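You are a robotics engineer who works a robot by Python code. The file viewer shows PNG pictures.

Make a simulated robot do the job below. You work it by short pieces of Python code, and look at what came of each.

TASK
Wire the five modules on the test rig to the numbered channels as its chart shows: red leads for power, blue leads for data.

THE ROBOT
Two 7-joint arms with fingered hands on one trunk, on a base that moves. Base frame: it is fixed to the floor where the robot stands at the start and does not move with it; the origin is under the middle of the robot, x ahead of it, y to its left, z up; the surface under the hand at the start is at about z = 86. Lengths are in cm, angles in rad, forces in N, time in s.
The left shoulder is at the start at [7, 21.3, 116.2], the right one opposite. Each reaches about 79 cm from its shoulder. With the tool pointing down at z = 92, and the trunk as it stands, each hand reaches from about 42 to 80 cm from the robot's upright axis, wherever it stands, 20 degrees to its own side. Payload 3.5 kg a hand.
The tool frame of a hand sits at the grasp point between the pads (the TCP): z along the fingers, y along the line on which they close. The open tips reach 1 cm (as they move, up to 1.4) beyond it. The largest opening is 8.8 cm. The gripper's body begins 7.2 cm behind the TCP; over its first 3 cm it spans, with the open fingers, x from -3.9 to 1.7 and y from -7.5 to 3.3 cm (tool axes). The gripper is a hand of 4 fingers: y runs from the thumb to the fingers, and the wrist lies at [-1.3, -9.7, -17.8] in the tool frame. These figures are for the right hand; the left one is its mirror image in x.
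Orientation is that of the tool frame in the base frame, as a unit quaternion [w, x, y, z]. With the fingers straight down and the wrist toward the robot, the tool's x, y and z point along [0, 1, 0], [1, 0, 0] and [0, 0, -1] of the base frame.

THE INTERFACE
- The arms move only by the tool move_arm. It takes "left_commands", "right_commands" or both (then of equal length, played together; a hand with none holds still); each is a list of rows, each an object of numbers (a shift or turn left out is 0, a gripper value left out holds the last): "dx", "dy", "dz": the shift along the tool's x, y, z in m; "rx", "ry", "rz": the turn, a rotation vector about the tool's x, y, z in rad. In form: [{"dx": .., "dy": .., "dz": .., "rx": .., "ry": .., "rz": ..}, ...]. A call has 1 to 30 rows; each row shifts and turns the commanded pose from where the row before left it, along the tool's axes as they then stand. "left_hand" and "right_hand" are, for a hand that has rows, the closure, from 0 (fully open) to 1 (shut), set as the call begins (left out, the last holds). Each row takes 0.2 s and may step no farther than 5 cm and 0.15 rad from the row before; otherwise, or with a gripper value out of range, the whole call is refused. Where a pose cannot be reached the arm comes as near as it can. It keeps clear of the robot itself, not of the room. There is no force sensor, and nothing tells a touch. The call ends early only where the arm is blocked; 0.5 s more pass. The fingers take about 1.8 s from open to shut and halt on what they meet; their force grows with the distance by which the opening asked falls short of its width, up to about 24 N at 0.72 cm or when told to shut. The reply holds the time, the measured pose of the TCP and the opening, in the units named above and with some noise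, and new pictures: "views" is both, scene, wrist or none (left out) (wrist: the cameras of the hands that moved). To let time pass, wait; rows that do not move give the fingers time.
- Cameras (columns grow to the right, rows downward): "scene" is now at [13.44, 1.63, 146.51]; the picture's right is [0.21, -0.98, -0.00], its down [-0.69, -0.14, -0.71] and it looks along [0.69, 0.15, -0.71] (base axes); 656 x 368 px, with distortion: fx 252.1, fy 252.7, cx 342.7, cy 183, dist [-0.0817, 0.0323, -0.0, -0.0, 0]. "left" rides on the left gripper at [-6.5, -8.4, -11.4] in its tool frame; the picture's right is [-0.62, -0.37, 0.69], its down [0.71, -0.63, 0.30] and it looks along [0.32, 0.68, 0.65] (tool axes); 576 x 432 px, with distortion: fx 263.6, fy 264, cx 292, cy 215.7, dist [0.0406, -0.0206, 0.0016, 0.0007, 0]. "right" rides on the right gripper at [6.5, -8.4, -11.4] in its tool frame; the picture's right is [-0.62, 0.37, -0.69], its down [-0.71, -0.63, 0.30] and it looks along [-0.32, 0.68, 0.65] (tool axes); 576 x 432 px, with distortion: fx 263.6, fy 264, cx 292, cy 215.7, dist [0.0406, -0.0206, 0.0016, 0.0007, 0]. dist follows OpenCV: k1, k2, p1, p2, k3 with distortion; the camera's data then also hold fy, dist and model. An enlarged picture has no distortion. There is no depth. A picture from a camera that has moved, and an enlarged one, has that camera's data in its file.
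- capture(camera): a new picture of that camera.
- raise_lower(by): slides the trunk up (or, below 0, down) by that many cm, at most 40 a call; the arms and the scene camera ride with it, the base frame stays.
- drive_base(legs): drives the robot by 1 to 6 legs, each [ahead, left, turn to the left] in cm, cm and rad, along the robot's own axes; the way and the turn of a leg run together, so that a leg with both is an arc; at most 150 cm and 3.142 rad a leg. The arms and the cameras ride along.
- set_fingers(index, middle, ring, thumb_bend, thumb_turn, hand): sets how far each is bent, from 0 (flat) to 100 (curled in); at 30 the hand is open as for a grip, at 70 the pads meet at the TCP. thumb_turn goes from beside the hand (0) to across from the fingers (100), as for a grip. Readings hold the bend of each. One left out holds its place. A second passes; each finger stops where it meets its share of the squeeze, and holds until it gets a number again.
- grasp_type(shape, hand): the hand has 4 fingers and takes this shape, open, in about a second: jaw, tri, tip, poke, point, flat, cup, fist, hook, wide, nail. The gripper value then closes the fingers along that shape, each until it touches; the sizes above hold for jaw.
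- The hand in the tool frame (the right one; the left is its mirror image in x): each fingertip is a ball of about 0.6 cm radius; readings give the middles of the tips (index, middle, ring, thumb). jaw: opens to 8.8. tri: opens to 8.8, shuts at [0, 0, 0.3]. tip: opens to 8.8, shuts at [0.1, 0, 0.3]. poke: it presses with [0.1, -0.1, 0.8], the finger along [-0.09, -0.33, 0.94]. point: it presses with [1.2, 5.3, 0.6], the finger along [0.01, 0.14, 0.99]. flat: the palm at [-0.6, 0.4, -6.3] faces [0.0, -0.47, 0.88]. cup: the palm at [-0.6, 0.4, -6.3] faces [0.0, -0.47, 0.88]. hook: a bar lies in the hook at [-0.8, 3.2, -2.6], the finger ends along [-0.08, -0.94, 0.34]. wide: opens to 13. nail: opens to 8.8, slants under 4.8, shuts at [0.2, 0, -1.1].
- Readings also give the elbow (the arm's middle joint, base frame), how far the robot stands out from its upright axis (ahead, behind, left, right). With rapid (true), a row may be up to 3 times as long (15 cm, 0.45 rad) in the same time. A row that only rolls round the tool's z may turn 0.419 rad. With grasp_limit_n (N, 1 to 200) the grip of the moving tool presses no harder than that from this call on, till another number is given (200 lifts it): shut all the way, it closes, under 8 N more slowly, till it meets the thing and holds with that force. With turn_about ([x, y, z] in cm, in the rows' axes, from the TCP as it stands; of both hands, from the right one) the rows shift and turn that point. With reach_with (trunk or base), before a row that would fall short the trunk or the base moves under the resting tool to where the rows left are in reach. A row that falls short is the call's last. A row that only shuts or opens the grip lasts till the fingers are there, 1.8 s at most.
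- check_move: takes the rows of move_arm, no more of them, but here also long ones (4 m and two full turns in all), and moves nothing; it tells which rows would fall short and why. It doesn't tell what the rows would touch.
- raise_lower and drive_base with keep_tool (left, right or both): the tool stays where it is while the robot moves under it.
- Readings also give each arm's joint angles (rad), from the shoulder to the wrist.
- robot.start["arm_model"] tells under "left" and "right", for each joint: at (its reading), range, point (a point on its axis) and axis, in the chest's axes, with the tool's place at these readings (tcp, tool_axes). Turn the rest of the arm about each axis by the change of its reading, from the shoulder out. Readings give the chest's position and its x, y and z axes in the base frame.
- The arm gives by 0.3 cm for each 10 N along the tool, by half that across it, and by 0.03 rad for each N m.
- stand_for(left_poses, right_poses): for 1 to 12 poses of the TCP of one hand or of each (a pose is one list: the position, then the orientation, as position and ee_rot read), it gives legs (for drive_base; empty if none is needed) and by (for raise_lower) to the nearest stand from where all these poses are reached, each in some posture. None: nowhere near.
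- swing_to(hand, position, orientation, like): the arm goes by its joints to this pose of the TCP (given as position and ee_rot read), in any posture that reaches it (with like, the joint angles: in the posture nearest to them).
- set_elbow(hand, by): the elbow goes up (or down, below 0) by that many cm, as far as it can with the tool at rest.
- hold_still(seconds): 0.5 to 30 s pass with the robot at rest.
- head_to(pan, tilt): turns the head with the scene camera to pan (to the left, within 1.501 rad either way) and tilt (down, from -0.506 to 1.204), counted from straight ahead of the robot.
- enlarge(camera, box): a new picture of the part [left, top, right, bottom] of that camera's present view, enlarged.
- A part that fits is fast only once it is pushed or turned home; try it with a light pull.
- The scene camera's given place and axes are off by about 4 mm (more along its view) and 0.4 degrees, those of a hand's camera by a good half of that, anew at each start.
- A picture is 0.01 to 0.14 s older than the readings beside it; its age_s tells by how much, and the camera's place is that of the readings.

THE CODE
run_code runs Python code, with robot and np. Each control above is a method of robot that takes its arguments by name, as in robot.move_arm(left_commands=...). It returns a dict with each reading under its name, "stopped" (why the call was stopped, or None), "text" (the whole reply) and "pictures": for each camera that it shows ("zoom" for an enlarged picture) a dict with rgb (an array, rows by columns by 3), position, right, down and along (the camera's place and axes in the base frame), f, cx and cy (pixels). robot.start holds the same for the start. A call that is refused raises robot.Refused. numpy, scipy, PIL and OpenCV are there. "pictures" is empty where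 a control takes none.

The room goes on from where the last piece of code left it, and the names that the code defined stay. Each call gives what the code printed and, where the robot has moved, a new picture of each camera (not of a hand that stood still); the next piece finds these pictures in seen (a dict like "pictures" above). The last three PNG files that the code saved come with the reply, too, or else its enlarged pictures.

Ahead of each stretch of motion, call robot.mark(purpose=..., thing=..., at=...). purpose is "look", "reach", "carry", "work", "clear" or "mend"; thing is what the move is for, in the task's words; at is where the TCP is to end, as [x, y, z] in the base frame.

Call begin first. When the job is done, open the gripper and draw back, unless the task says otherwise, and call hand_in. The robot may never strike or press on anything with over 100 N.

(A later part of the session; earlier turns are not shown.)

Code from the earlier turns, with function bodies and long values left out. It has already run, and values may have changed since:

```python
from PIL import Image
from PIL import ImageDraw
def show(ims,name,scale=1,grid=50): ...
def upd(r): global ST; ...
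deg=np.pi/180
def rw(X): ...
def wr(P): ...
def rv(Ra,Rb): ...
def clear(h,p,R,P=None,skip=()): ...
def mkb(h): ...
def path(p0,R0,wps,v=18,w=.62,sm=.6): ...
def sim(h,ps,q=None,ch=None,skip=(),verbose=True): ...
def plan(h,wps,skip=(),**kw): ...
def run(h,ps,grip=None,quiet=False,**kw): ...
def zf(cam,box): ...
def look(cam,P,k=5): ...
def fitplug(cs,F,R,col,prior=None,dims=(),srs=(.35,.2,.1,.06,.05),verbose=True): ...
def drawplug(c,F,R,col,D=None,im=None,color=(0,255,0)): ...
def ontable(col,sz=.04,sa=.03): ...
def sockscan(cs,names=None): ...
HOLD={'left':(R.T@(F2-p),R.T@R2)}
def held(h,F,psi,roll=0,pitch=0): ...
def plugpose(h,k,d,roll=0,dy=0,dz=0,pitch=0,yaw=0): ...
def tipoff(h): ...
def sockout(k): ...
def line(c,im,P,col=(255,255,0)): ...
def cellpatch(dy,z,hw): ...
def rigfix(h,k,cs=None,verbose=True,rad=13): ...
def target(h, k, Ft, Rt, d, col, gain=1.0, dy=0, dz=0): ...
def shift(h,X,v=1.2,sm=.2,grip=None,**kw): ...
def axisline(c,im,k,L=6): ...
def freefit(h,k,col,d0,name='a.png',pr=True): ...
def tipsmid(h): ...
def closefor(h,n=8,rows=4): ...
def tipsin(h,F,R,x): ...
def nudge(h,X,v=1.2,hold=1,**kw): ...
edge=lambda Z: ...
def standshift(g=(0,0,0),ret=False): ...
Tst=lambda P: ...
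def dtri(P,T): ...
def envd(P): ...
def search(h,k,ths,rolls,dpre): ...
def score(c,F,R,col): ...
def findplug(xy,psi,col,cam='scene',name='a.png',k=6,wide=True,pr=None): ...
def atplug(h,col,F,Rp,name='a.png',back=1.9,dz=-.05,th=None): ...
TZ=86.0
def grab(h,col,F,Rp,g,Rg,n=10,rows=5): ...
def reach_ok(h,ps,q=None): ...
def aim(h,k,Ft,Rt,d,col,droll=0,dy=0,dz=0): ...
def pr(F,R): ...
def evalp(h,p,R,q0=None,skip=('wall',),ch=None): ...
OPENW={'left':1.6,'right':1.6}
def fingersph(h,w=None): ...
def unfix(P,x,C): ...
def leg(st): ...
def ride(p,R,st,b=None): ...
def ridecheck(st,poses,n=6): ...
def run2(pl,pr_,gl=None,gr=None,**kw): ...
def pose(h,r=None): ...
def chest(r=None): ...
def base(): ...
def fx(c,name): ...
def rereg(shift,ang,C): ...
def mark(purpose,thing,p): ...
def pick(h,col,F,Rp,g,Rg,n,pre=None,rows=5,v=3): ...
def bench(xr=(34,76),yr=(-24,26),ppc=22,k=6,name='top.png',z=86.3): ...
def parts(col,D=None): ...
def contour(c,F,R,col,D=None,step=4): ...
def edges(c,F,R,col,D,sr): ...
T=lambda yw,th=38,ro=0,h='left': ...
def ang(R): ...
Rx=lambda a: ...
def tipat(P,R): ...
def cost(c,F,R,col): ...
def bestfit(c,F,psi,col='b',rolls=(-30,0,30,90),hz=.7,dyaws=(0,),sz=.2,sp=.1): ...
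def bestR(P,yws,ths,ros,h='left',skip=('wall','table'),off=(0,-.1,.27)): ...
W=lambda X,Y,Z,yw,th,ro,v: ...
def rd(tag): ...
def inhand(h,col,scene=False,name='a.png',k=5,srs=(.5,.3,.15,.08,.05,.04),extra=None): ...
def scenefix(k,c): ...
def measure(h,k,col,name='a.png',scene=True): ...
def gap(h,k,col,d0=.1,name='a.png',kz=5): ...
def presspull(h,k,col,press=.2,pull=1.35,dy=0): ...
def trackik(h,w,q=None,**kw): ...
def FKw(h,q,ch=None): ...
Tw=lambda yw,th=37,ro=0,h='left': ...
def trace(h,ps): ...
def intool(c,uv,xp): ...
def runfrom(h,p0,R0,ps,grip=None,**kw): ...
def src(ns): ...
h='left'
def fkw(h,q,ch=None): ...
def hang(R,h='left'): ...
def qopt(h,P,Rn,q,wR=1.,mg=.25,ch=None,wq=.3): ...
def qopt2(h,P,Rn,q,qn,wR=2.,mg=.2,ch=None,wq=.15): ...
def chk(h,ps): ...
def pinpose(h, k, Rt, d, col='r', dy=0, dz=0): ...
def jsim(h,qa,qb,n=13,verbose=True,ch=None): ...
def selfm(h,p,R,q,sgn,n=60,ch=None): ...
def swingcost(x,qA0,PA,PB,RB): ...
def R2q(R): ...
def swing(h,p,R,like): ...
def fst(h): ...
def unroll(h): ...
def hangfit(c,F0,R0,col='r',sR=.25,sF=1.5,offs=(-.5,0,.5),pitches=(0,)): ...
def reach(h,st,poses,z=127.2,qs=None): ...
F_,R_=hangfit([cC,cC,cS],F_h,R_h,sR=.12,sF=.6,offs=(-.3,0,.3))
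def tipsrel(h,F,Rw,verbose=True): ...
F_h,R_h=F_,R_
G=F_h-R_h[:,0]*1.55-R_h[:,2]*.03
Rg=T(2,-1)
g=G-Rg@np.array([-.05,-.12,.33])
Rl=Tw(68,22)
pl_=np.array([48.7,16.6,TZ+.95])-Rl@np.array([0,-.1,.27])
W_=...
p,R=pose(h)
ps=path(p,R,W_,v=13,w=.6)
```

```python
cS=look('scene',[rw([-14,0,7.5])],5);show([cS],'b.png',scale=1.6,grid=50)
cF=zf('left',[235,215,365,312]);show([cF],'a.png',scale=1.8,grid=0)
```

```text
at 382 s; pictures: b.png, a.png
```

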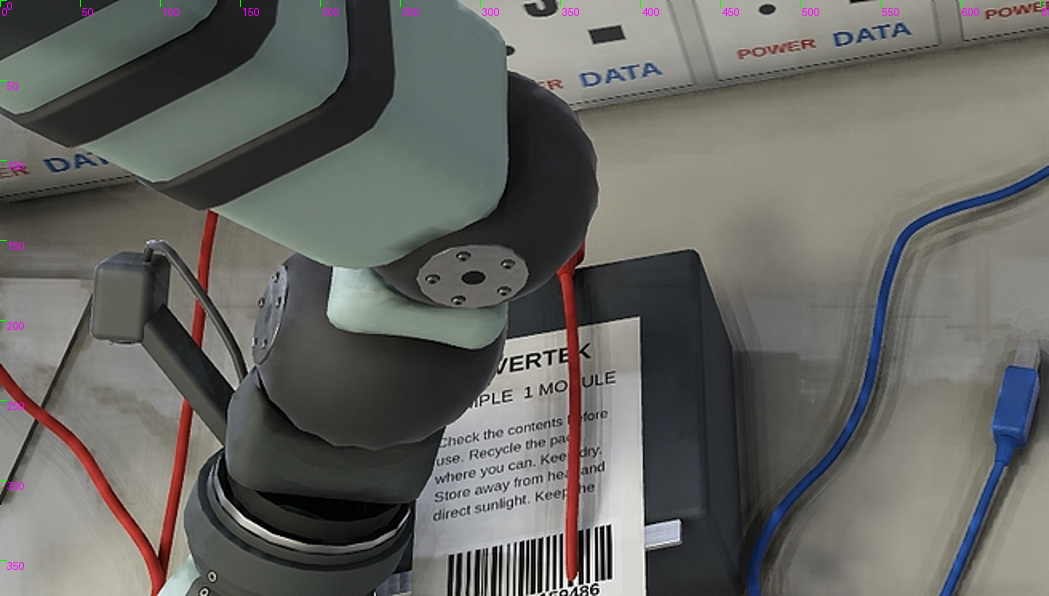

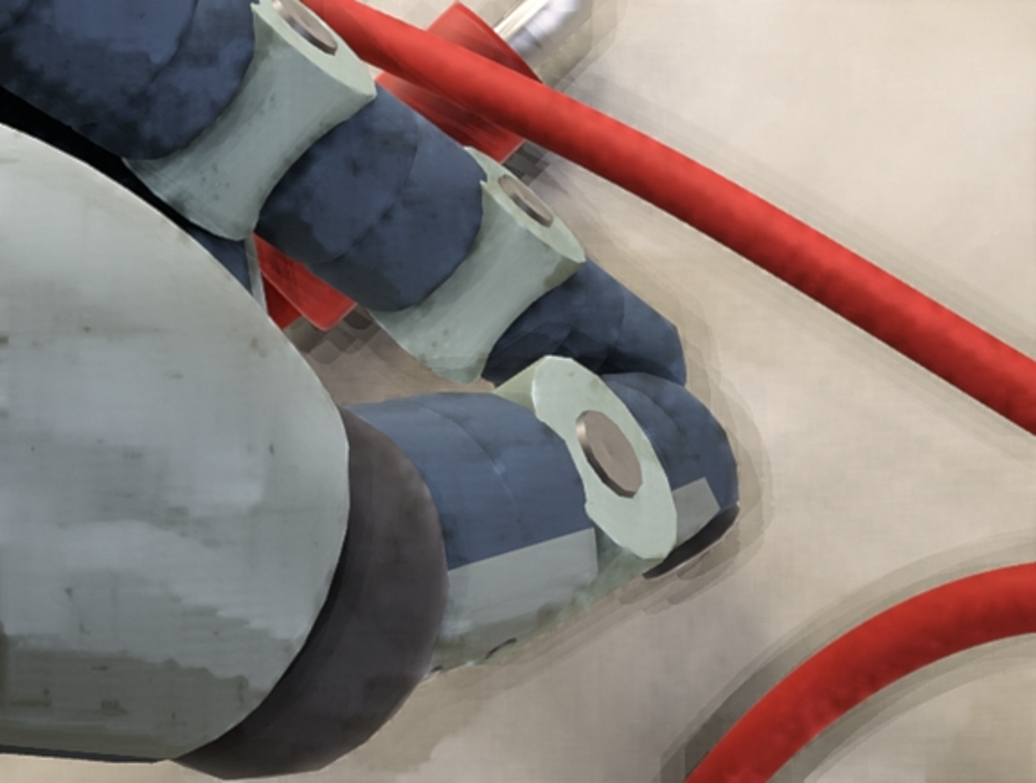

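```python
Rg=T(1,10);G=F_h-R_h[:,0]*1.55;g=G-Rg@np.array([-.05,-.1,.27]);OPENW['left']=2.4
mark('mend','take the red plug off the box to free the tangle',g)
ps=plan(h,[(rw([-26,10,8]),T(55,18)),(rw([-19,3,14.5]),T(20,12)),(g+[-.6,0,4.2],Rg),(g+[0,0,2.0],Rg,6)],v=17,w=.65);print(clear(h,g,Rg))
run(h,ps,grip=.72);fst(h)
cC=look('left',[F_h-R_h[:,0]*1.3],4);cS=look('scene',[F_h-R_h[:,0]*1.3],6);F_,R_=hangfit([cC,cC,cS],F_h,R_h,sR=.2,sF=1.,offs=(-.5,0,.5))
tipsrel(h,F_,R_);show([drawplug(cC,F_,R_,'r'),drawplug(cS,F_,R_,'r')],'a.png',scale=1.2,grid=0)
```

```text
sim rows 15 err 0.00 margin 0.37 q [ 2.04  0.17  0.14  1.71  0.92 -0.35  1.77] elbow [ 50.  -4. 138.] {'rig': (4.7, 36, 14), 'board': (9.3, 36, 0), 'table': (1.8, 43, 0), 'wall': (43.3, 49, 12), 'box': (0.7, 30, 0)}
check: every row is in reach
left fingertips at the last pose, as now bent (base frame): [[64.3, 3.9, 95.4], [62.7, 3.1, 100.3], [61.2, 2.8, 100.7], [64.3, 3.0, 95.5]]
{'rig': (4.7, 36), 'board': (19.8, 41), 'table': (7.9, 43), 'wall': (47.3, 0), 'box': (1.1, 43)}
t 385.6 left [64.15  3.33 95.65] err [-0.07 -0.31 -0.11] [-0.3 -0.1 -0.1] open 2.54 q [ 2.02  0.25  0.26  1.7   1.06 -0.29  1.73] chest z 127.33
 open 2.54 tips [[0.01, 1.83, 0.31], [0.02, -1.87, 0.16]] dist 3.70 bend [59.0, 93.0, 95.0, 58.0, 100.0] t 385.6
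  201 [-10.25  -1.15   7.13] yaw 0.7 pitch -14.2 roll 0.3
  198 [-10.25  -1.14   7.13] yaw 0.7 pitch -14.2 roll 0.0
  197 [-10.25  -1.15   7.14] yaw 0.7 pitch -14.1 roll 0.3
 tips vs plug [[-2.02, 1.73, 1.68], [-2.06, -1.97, 1.81]] mid [-2.04 -0.12  1.75]
at 386 s; pictures: scene, left, a.png
```

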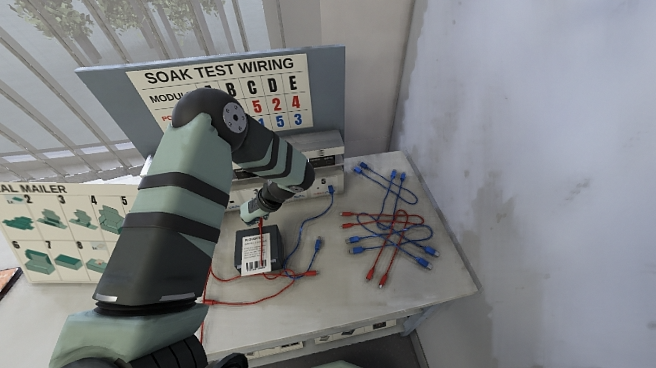

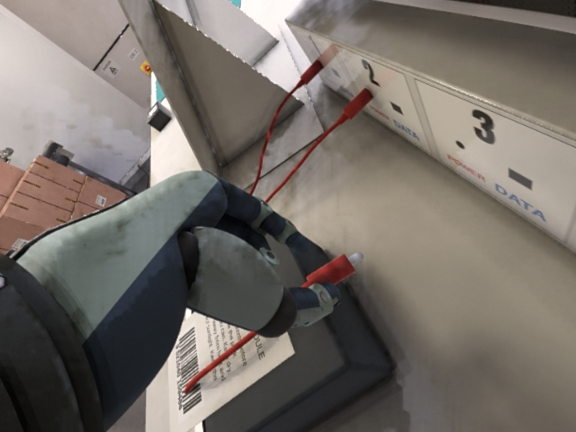

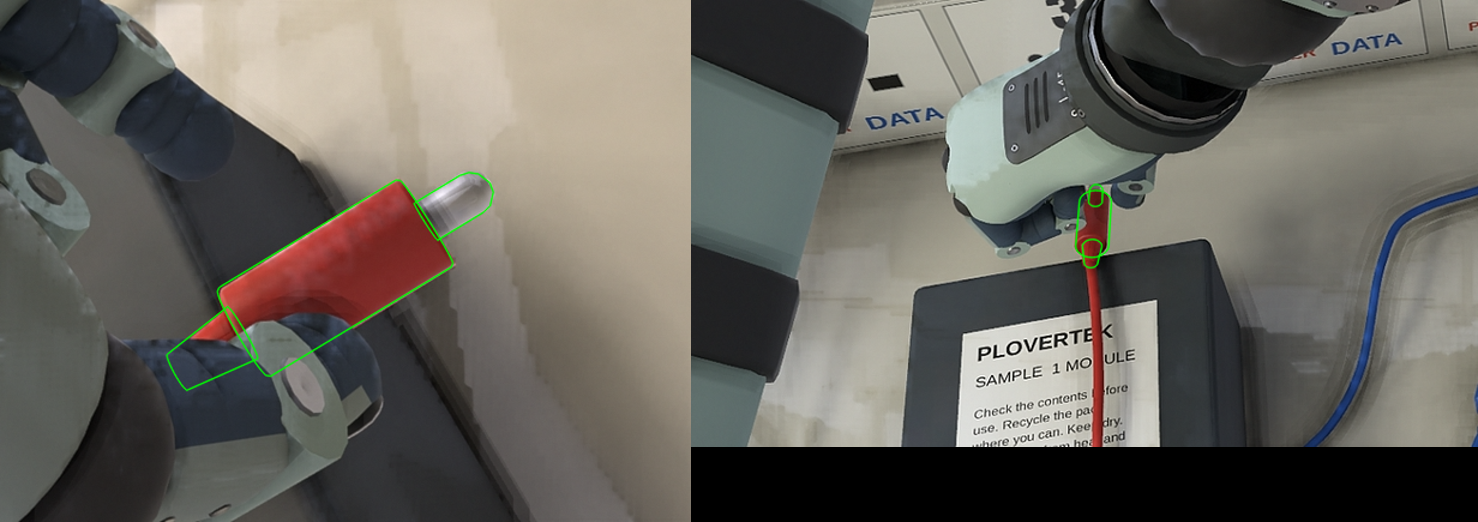

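```python
F_h,R_h=F_,R_;G=F_h-R_h[:,0]*1.45-R_h[:,2]*.10;Rg=T(1,10);g=G-Rg@np.array([0,-.06,.235]);print(clear(h,g,Rg))
p,R=pose(h);run(h,path(p,R,[(g+[0,0,.9],Rg),(g,Rg)],v=3.5,sm=.2));tipsrel(h,F_h,R_h)
def twofit(h,F,Rw,col='r',name='a.png',draw=True):
    cC=look(h,[F-Rw[:,0]*1.0],5);cS=look('scene',[F-Rw[:,0]*1.3],6)
    F2,R2,_=fitplug([cC,cS],F,Rw,col,prior=lambda F_,R_:np.r_[rv(Rw,R_)/.1,(F_-F)/.4],srs=(.3,.2,.1,.06,.04),verbose=False)
    p,R=pose(h);print(' plug',wr(F2).round(2),ang(R2),'in tool',(R.T@(F2-R2[:,0]*1.45-p)).round(2),'edges',round(cost(cC,F2,R2,col)),round(cost(cS,F2,R2,col)));tipsrel(h,F2,R2)
    if draw: show([drawplug(cC,F2,R2,col),drawplug(cS,F2,R2,col)],name,scale=1.2,grid=0)
    return F2,R2
F_h,R_h=twofit(h,F_h,R_h)
```

```text
{'rig': (4.7, 36), 'board': (19.9, 41), 'table': (7.8, 43), 'wall': (47.1, 0), 'box': (1.0, 43)}
t 386.7 left [64.27  3.71 93.82] err [0.04 0.2  0.11] [0.1 0.2 0.2] open 2.54 q [ 1.96  0.26  0.25  1.67  1.03 -0.26  1.73] chest z 127.33
 tips vs plug [[-1.4, 2.09, -0.06], [-1.47, -1.61, 0.08]] mid [-1.43  0.24  0.01]
 plug [-10.29  -1.27   7.12] yaw 0.9 pitch -13.7 roll 0.3 in tool [ 0.09 -0.39  0.26] edges 122 0
 tips vs plug [[-1.35, 2.21, -0.02], [-1.43, -1.48, 0.11]] mid [-1.39  0.36  0.05]
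at 387 s; pictures: scene, left, a.png
```

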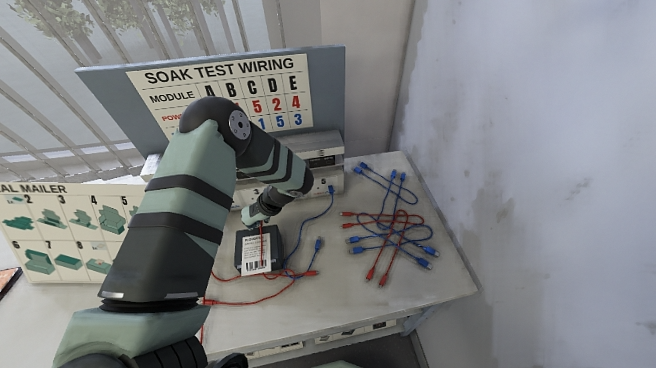

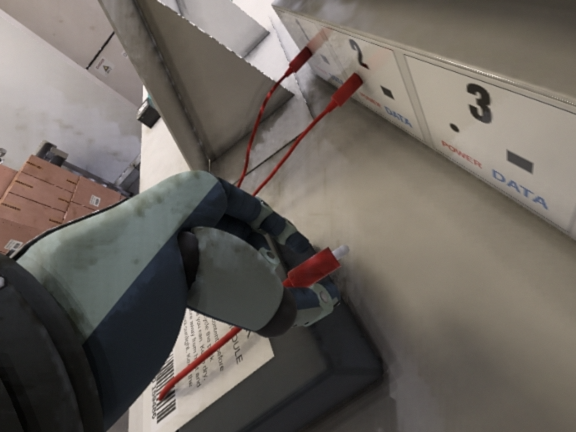

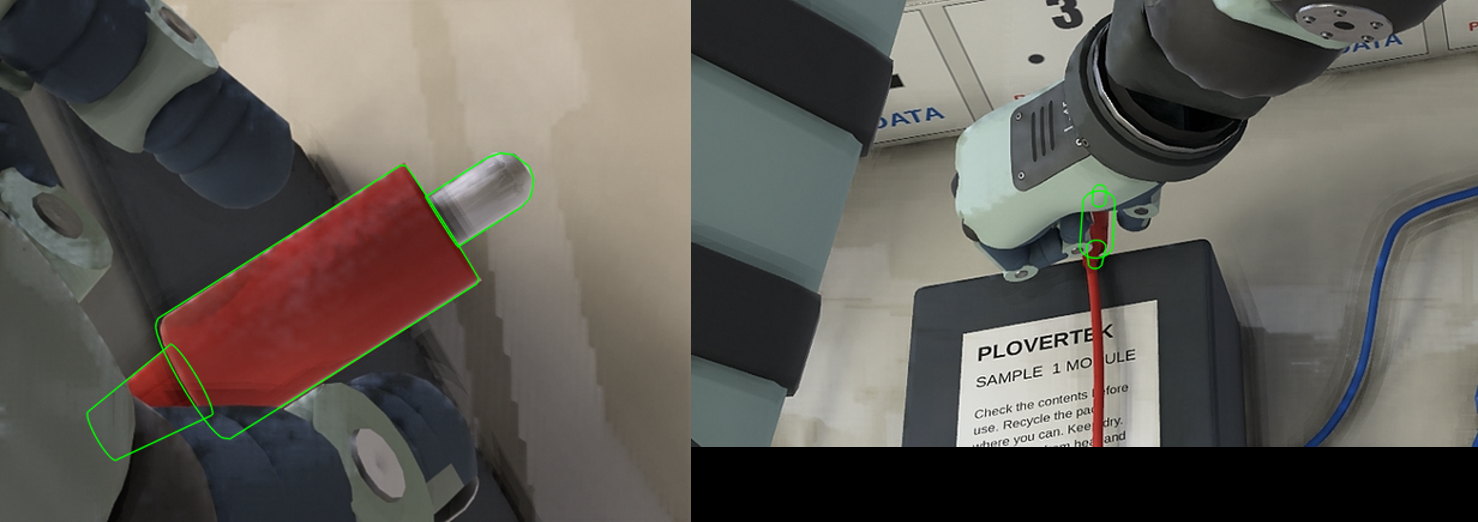

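```python
nudge(h,[0,-.28,-.16],v=1.5,hold=0,quiet=True);tipsrel(h,F_h,R_h)
closefor(h,2,5);fst(h);F1,R1=twofit(h,F_h,R_h,name='a.png')
upd(robot.hold_still(seconds=1.5));fst(h);F2,R2=twofit(h,F1,R1,name='b.png')
```

```text
tips vs plug [[-1.43, 1.9, -0.27], [-1.52, -1.8, -0.13]] mid [-1.47  0.05 -0.2 ]
t 389.2 open 0.88 [-0.13  0.92  0.4  -0.01 -1.34  0.32]
 open 0.88 tips [[-0.13, 0.92, 0.4], [-0.01, -1.34, 0.32]] dist 2.26 bend [66.0, 95.0, 97.0, 65.0, 100.0] t 389.2
 plug [-10.25  -1.47   7.03] yaw -2.0 pitch -14.8 roll -0.4 in tool [-0.12 -0.22  0.14] edges 107 0
 tips vs plug [[-1.39, 1.14, -0.23], [-1.43, -1.12, -0.21]] mid [-1.41  0.01 -0.22]
 open 0.88 tips [[-0.13, 0.92, 0.4], [-0.01, -1.34, 0.32]] dist 2.26 bend [66.0, 95.0, 97.0, 65.0, 100.0] t 390.7
 plug [-10.25  -1.49   7.04] yaw -2.0 pitch -14.8 roll -0.4 in tool [-0.13 -0.23  0.12] edges 107 0
 tips vs plug [[-1.38, 1.16, -0.25], [-1.42, -1.11, -0.23]] mid [-1.4   0.03 -0.24]
at 391 s; pictures: scene, left, a.png, b.png
```

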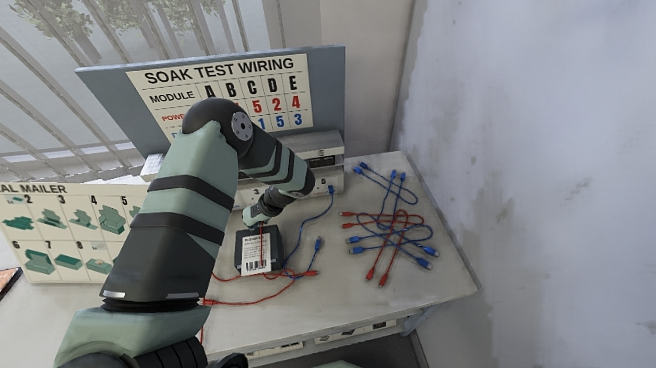

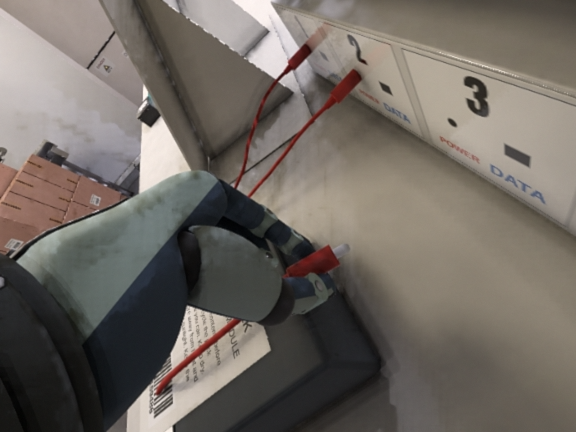

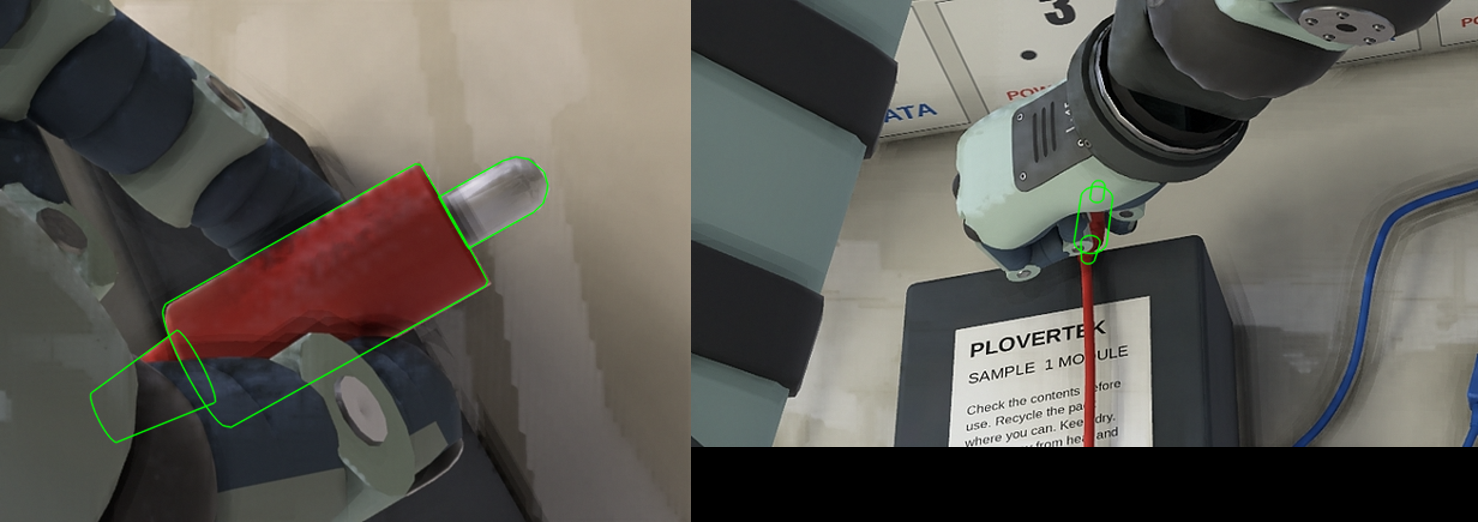

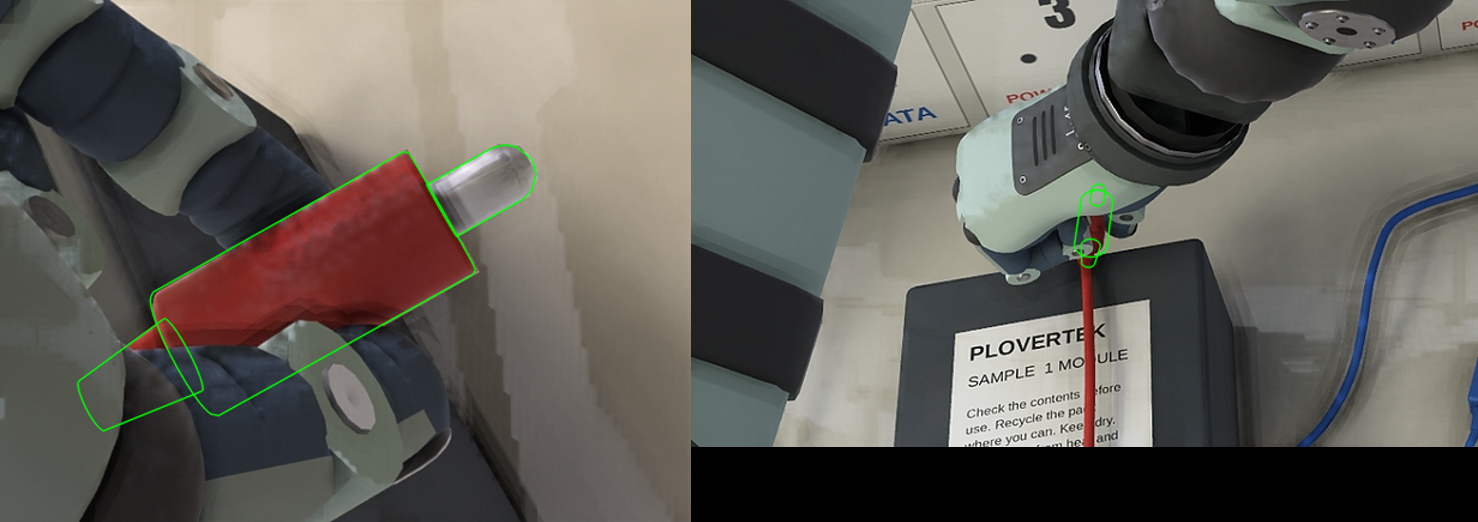

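```python
p,R=pose(h);HOLD[h]=(R.T@(F2-p),R.T@R2);unroll(h);print(HOLD[h][0],tipoff(h))
mark('mend','lay the red plug in front of the box, clear of the tangle',pl_)
ps=path(p,R,[(rw([-13.5,-1,11]),T(6,11),7),(rw([-17,-1,14]),T(18,12))],v=10,w=.6,sm=.4);run(h,ps);fst(h)
def held1(h,col='r',name='a.png'):
    p,R=pose(h);f,Q=HOLD[h];F=p+R@f;Rw=R@Q;c=look(h,[F-Rw[:,0]*.8],5);print(' score',np.round(score(c,F,Rw,col),2))
    F2,R2,_=inhand(h,col,name=name,srs=(.4,.25,.15,.08,.05,.04))
    if col=='r': unroll(h)
    print(' ',tipoff(h));return F2,R2
_=held1(h)
```

```text
[-1.443 -0.3    0.724] [[-1.38, 1.16, -0.25], [-1.42, -1.11, -0.23]]
t 392.8 left [ 59.06   2.86 100.16] err [ 0.09 -0.22  0.07] [ 0.2 -0.  -0.2] open 0.58 q [ 2.15  0.29  0.35  1.86  1.18 -0.46  2.02] chest z 127.33
 open 0.58 tips [[-0.06, 0.58, 0.38], [0.05, -0.96, 0.15]] dist 1.56 bend [69.0, 96.0, 97.0, 65.0, 100.0] t 392.8
 score [0.13 0.21]
 in tool [-3.45  0.04  1.77] was [-1.44 -0.3   0.72] tilt 23.7 yaw 2.7 roll 0.2 open 0.58 tipdist 1.56 score [0.   0.03] edges 0
  [[-3.63, 0.71, -0.09], [-3.9, -0.82, 0.08]]
at 393 s; pictures: scene, left, a.png
```

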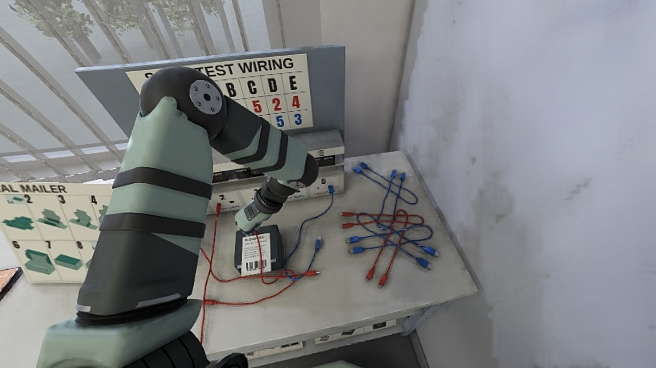

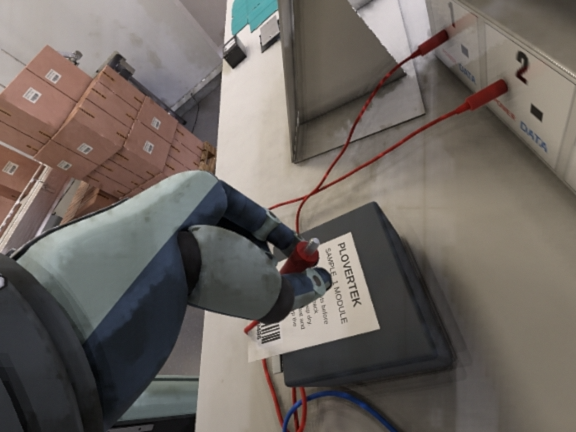

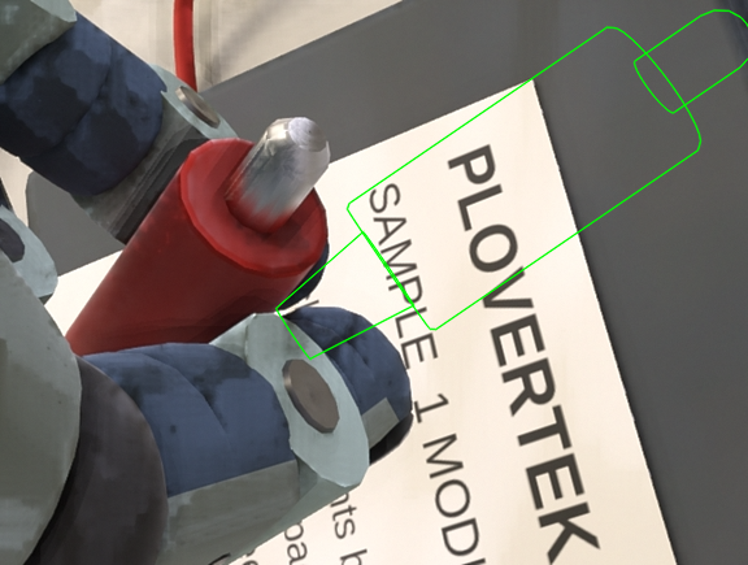

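```python
def deepfit(h,col='r',name='a.png',guess=None,c=None):
    p,R=pose(h);s=-1 if h=='left' else 1;c=c or look(h,[p+R@np.array([s*.5,0,-.7])],5);res_=[]
    for (f,a) in guess:
        a=np.array(a,float);a/=np.linalg.norm(a);y=np.array([0,1.,0]);y-=a*(a@y);y/=np.linalg.norm(y);Q=np.array([a,y,np.cross(a,y)]).T
        F0=p+R@np.array(f,float);R0=R@Q
        F_,R_,_=fitplug([c],F0,R0,col,prior=lambda F,R:np.r_[rv(R0,R)/.3,(F-F0)/.8],srs=(.5,.3,.15,.08,.05),verbose=False);res_.append((cost(c,F_,R_,col)*score(c,F_,R_,col)[0],F_,R_))
    res_.sort(key=lambda o:-o[0]);_,F_,R_=res_[0];f=R.T@(F_-p);a=R.T@R_[:,0];x=f-a*f[0]/a[0]
    print(' deep',[round(o[0]) for o in res_[:4]],'front',f.round(2),'tilt %.1f yaw %.1f'%(np.arctan2(a[2],s*a[0])/deg,np.arcsin(a[1])/deg),'crosses x=0 at',x.round(2),'back %.2f'%(f[0]/a[0]))
    HOLD[h]=(f,R.T@R_);show([drawplug(c,F_,R_,col)],name,scale=1.3,grid=0);return F_,R_
gs=[((-1.4*np.cos(t*deg),-.2+1.4*np.sin(y*deg),z+1.4*np.sin(t*deg)),(-np.cos(t*deg),np.sin(y*deg),np.sin(t*deg))) for t in (-35,-20,-5) for y in (-25,-10) for z in (-1.2,-.6)]
_=deepfit(h,guess=gs,name='a.png')
closefor(h,8,4);fst(h)
f,Q=HOLD[h];gs2=[(f,Q[:,0])]+[((-1.4*np.cos(t*deg),-.2+1.4*np.sin(y*deg),z+1.4*np.sin(t*deg)),(-np.cos(t*deg),np.sin(y*deg),np.sin(t*deg))) for t in (-25,-10,5) for y in (-10,0) for z in (-1.4,-.8)]
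_=deepfit(h,guess=gs2,name='b.png')
```

```text
deep [42, 42, 41, 40] front [-1.16 -0.28 -1.55] tilt -26.7 yaw -14.6 crosses x=0 at [ 0.    0.06 -0.97] back 1.35
t 393.7 open 0.47 [-0.12  0.39  0.2  -0.01 -0.8   0.19]
 open 0.47 tips [[-0.12, 0.39, 0.2], [-0.01, -0.8, 0.19]] dist 1.20 bend [71.0, 97.0, 99.0, 67.0, 100.0] t 393.7
 deep [32, 29, 27, 26] front [-1.04 -0.38 -1.92] tilt -34.2 yaw -20.7 crosses x=0 at [ 0.    0.1  -1.21] back 1.35
at 394 s; pictures: scene, a.png, b.png
```

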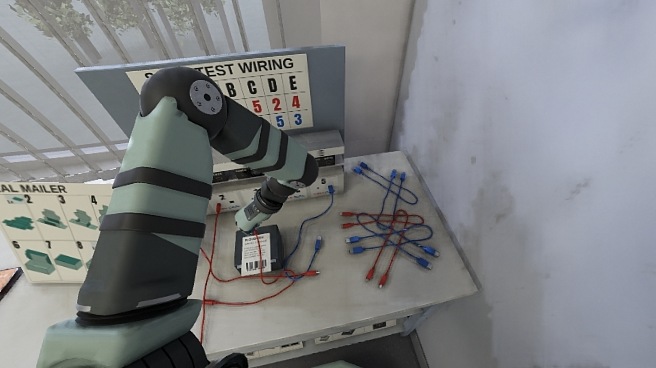

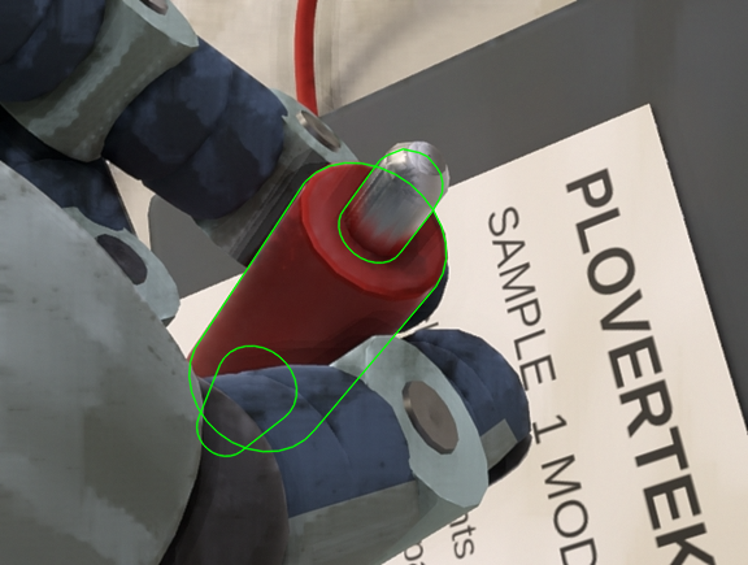

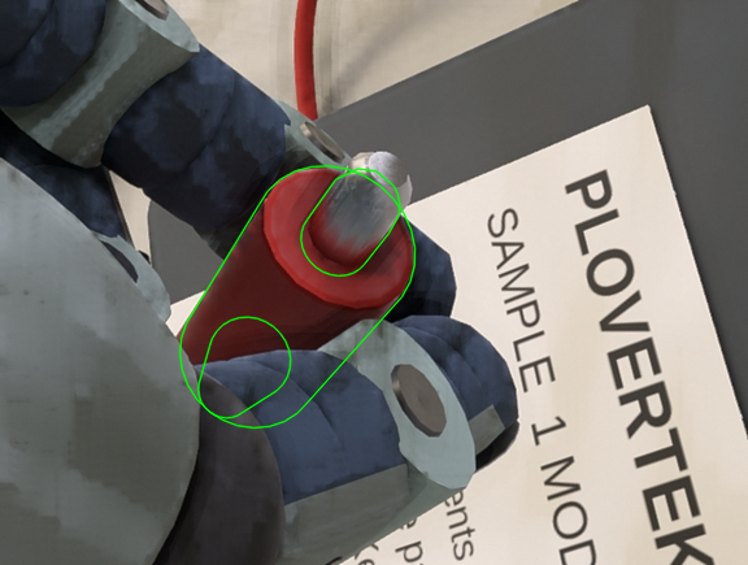

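```python
import os,glob
print(os.getcwd());fs=sorted(glob.glob('*'));print(len(fs),fs[:30],fs[-30:])
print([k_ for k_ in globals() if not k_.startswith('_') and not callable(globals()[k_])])
```

```text
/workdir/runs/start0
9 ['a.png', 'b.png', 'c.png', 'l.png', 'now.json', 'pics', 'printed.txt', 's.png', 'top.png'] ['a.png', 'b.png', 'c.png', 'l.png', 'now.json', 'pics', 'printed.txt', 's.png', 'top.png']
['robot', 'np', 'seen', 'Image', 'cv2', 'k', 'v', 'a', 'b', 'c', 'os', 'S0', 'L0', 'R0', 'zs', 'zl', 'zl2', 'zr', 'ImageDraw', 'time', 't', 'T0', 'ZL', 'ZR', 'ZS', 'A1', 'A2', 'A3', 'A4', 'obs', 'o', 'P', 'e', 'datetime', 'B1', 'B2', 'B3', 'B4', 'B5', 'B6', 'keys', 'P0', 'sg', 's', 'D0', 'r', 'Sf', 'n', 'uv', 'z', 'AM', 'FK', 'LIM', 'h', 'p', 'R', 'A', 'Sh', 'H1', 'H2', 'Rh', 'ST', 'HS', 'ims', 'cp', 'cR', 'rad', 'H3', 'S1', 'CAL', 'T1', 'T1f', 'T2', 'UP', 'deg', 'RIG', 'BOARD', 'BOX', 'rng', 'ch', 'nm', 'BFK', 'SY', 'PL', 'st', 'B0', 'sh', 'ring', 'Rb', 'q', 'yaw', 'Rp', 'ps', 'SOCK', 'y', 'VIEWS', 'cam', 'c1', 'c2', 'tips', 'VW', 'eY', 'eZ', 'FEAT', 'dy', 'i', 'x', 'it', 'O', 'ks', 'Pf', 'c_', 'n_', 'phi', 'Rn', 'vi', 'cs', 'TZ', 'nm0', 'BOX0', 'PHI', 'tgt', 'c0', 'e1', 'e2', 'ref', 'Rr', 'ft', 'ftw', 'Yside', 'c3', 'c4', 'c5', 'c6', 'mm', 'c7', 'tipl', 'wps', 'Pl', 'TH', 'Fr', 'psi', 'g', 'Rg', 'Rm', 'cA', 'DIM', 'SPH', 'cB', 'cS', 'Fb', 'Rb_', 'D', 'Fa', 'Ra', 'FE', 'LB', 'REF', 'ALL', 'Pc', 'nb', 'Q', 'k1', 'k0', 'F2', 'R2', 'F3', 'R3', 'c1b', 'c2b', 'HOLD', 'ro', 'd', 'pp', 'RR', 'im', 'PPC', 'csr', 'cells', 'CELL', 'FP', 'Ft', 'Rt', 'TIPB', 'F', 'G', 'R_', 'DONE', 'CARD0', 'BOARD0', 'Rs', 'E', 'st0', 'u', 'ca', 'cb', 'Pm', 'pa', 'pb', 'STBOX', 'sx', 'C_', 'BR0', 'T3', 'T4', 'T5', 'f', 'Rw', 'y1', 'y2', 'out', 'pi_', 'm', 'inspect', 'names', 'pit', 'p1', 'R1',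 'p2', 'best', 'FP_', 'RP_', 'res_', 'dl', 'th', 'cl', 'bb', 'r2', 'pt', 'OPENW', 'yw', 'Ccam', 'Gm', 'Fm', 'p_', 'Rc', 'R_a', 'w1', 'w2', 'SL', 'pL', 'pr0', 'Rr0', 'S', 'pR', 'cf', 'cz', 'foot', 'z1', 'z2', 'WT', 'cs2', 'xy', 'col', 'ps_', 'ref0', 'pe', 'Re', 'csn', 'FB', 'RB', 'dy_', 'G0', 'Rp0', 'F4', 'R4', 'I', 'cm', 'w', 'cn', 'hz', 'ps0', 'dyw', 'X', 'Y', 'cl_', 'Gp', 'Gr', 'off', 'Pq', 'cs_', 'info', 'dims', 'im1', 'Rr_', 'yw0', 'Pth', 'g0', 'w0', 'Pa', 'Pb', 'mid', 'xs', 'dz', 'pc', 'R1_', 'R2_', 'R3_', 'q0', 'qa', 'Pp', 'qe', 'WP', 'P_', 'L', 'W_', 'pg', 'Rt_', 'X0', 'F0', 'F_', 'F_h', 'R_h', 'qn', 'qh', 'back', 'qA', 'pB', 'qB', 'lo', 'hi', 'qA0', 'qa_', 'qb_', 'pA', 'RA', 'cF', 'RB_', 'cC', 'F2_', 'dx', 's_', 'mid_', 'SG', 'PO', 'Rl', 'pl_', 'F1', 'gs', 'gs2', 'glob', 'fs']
at 394 s; pictures: none, as the robot has not moved
```

```python
fs=sorted(glob.glob('pics/*'),key=os.path.getmtime);print(len(fs));print([os.path.basename(f_) for f_ in fs if 'left' in f_][:220])
```

```text
2538
['753_left.json', '784_left.json', '312_left.png', '609_left.json', '371_left.png', '162_left.png', '802_left.png', '567_left.json', '591_left.json', '1136_left.png', '168_left.png', '1023_left.json', '281_left.png', '1107_left.png', '1019_left.json', '973_left.json', '1065_left.json', '696_left.png', '251_left.json', '241_left.json', '1156_left.json', '263_left.json', '681_left.json', '1184_left.png', '676_left.json', '380_left.json', '418_left.png', '455_left.json', '407_left.json', '894_left.json', '470_left.json', '878_left.json', '1063_left.json', '737_left.json', '891_left.png', '044_left.png', '367_left.png', '558_left.png', '377_left.json', '522_left.json', '459_left.json', '786_left.png', '1160_left.json', '384_left.png', '411_left.json', '779_left.json', '836_left.png',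 '229_left.png', '344_left.png', '1138_left.json', '320_left.png', '536_left.png', '891_left.json', '533_left.png', '543_left.png', '193_left.png', '737_left.png', '336_left.png', '628_left.json', '829_left.json', '1063_left.png', '942_left.json', '404_left.json', '249_left.png', '430_left.png', '633_left.json', '401_left.png', '781_left.png', '325_left.json', '272_left.png', '1176_left.json', '1100_left.json', '1184_left.json', '826_left.json', '104_left.png', '409_left.json', '1010_left.json', '144_left.json', '1082_left.png', '1078_left.json', '691_left.png', '819_left.json', '125_left.json', '377_left.png', '277_left.png', '799_left.json', '384_left.json', '896_left.png', '527_left.png', '596_left.png', '748_left.json', '935_left.json', '182_left.json', '909_left.png', '760_left.json', '228_left.json', '374_left.json', '416_left.json', '318_left.json', '332_left.png', '791_left.png', '567_left.png', '506_left.png', '439_left.json', '635_left.json', '1124_left.png', '234_left.json', '000_left.json', '824_left.png', '996_left.png', '144_left.png', '732_left.json', '962_left.json', '998_left.json', '1004_left.png', '762_left.json', '653_left.png', '743_left.json', '1078_left.png', '364_left.png', '509_left.json', '882_left.png', '1172_left.json', '1163_left.png', '869_left.json', '1113_left.png', '683_left.json', '874_left.json', '086_left.json', '347_left.json', '511_left.png', '000_left.png', '668_left.json', '105_left.json', '353_left.png', '360_left.png', '819_left.png', '564_left.json', '570_left.json', '285_left.json', '719_left.png', '933_left.json', '158_left.json', '362_left.json', '1004_left.json', '712_left.png', '613_left.json', '572_left.json', '681_left.png', '555_left.json', '396_left.json', '332_left.json', '1026_left.json', '760_left.png', '502_left.png',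 '899_left.png', '788_left.json', '884_left.png', '247_left.png', '1071_left.png', '561_left.png', '848_left.json', '339_left.png', '148_left.png', '802_left.json', '301_left.json', '195_left.png', '262_left.json', '1150_left.png', '1010_left.png', '411_left.png', '795_left.png', '1131_left.png', '371_left.json', '719_left.json', '1102_left.png', '182_left.png', '676_left.png', '779_left.png', '951_left.png', '704_left.json', '461_left.json', '1048_left.json', '906_left.json', '509_left.png', '805_left.png', '394_left.json', '869_left.png', '536_left.json', '197_left.png', '197_left.json', '751_left.json', '833_left.png', '1026_left.png', '639_left.png', '552_left.json', '748_left.png', '746_left.json', '1067_left.png', '245_left.json', '723_left.json', '788_left.png', '964_left.png', '535_left.png', '269_left.json', '291_left.png', '668_left.png', '336_left.json', '1179_left.png', '1008_left.png', '940_left.json', '805_left.json', '369_left.png', '1094_left.json', '262_left.png', '527_left.json', '688_left.json', '518_left.json', '229_left.json', '648_left.png']
at 394 s; pictures: none, as the robot has not moved
```

```python
L_=sorted([(int(os.path.basename(f_).split('_')[0]),f_) for f_ in glob.glob('pics/*_left.png')])
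sel=[];last=None
for i,f_ in L_:
    im=np.array(Image.open(f_).convert('RGB'));cr=im[225:305,255:375].astype(float)
    red=((cr[...,0]>1.8*cr[...,1]+15)&(cr[...,0]>70)).mean()
    if red>.04 and i<1010:
        if last is None or np.abs(im[::4,::4].astype(float)-last).mean()>5.0: sel.append((i,im[215:315,245:385]))
        last=im[::4,::4].astype(float)
print(len(sel))
W=8;H=int(np.ceil(len(sel)/W));I=Image.new('RGB',(W*196,H*140));d_=ImageDraw.Draw(I)
for j,(i,cr) in enumerate(sel):
    I.paste(Image.fromarray(cr).resize((196,140),Image.BICUBIC),((j%W)*196,(j//W)*140));d_.text(((j%W)*196+2,(j//W)*140+2),str(i),fill=(0,255,0))
I.save('a.png')
```

```text
60
at 394 s; pictures: a.png
```

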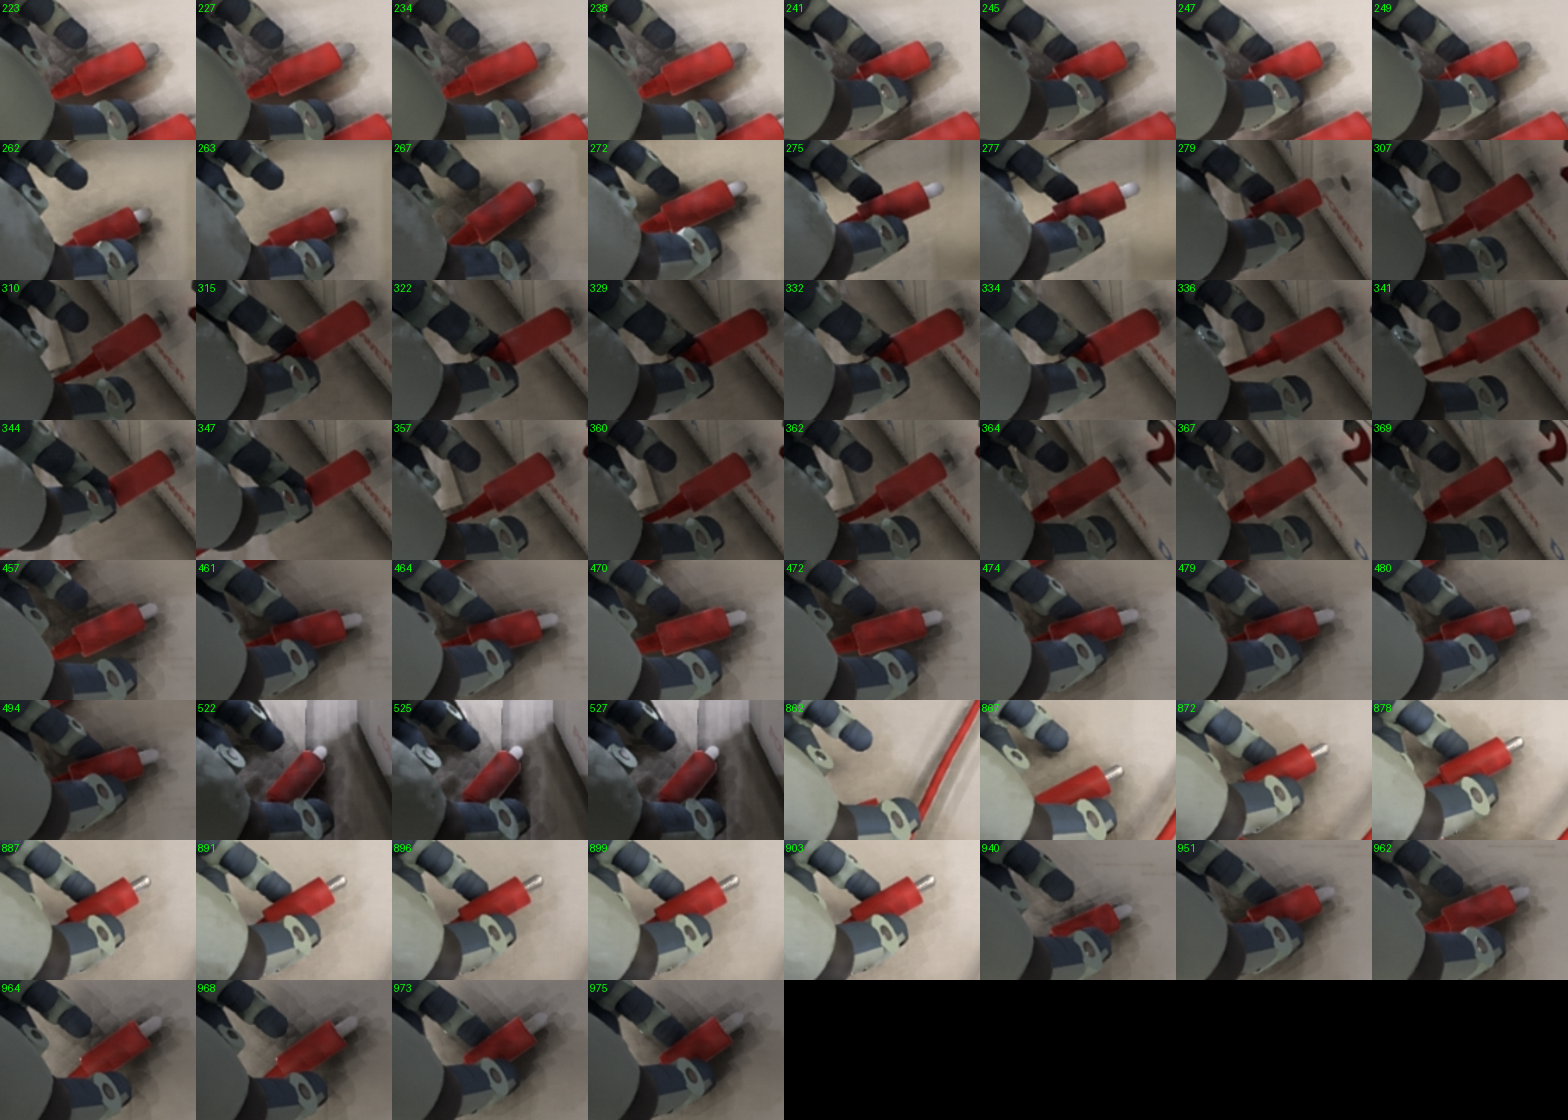

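```python
def sheet(rng_,kind,name,W=6,sz=(262,196),crop=None):
    L2=sorted([(int(os.path.basename(f_).split('_')[0]),f_) for f_ in glob.glob('pics/*_%s.png'%kind)]);L2=[a for a in L2 if rng_[0]<=a[0]<=rng_[1]]
    H=int(np.ceil(len(L2)/W));I=Image.new('RGB',(W*sz[0],H*sz[1]));d_=ImageDraw.Draw(I)
    for j,(i,f_) in enumerate(L2):
        im=Image.open(f_).convert('RGB');im=im.crop(crop) if crop else im
        I.paste(ImageOps.autocontrast(im.resize(sz,Image.BICUBIC),cutoff=.3),((j%W)*sz[0],(j//W)*sz[1]));d_.text(((j%W)*sz[0]+2,(j//W)*sz[1]+2),str(i),fill=(0,255,0))
    I.save(name)
from PIL import ImageOps
sheet((266,304),'left','a.png',crop=(245,215,385,320));sheet((520,575),'left','b.png',crop=(245,215,385,320))
```

```text
at 394 s; pictures: a.png, b.png
```

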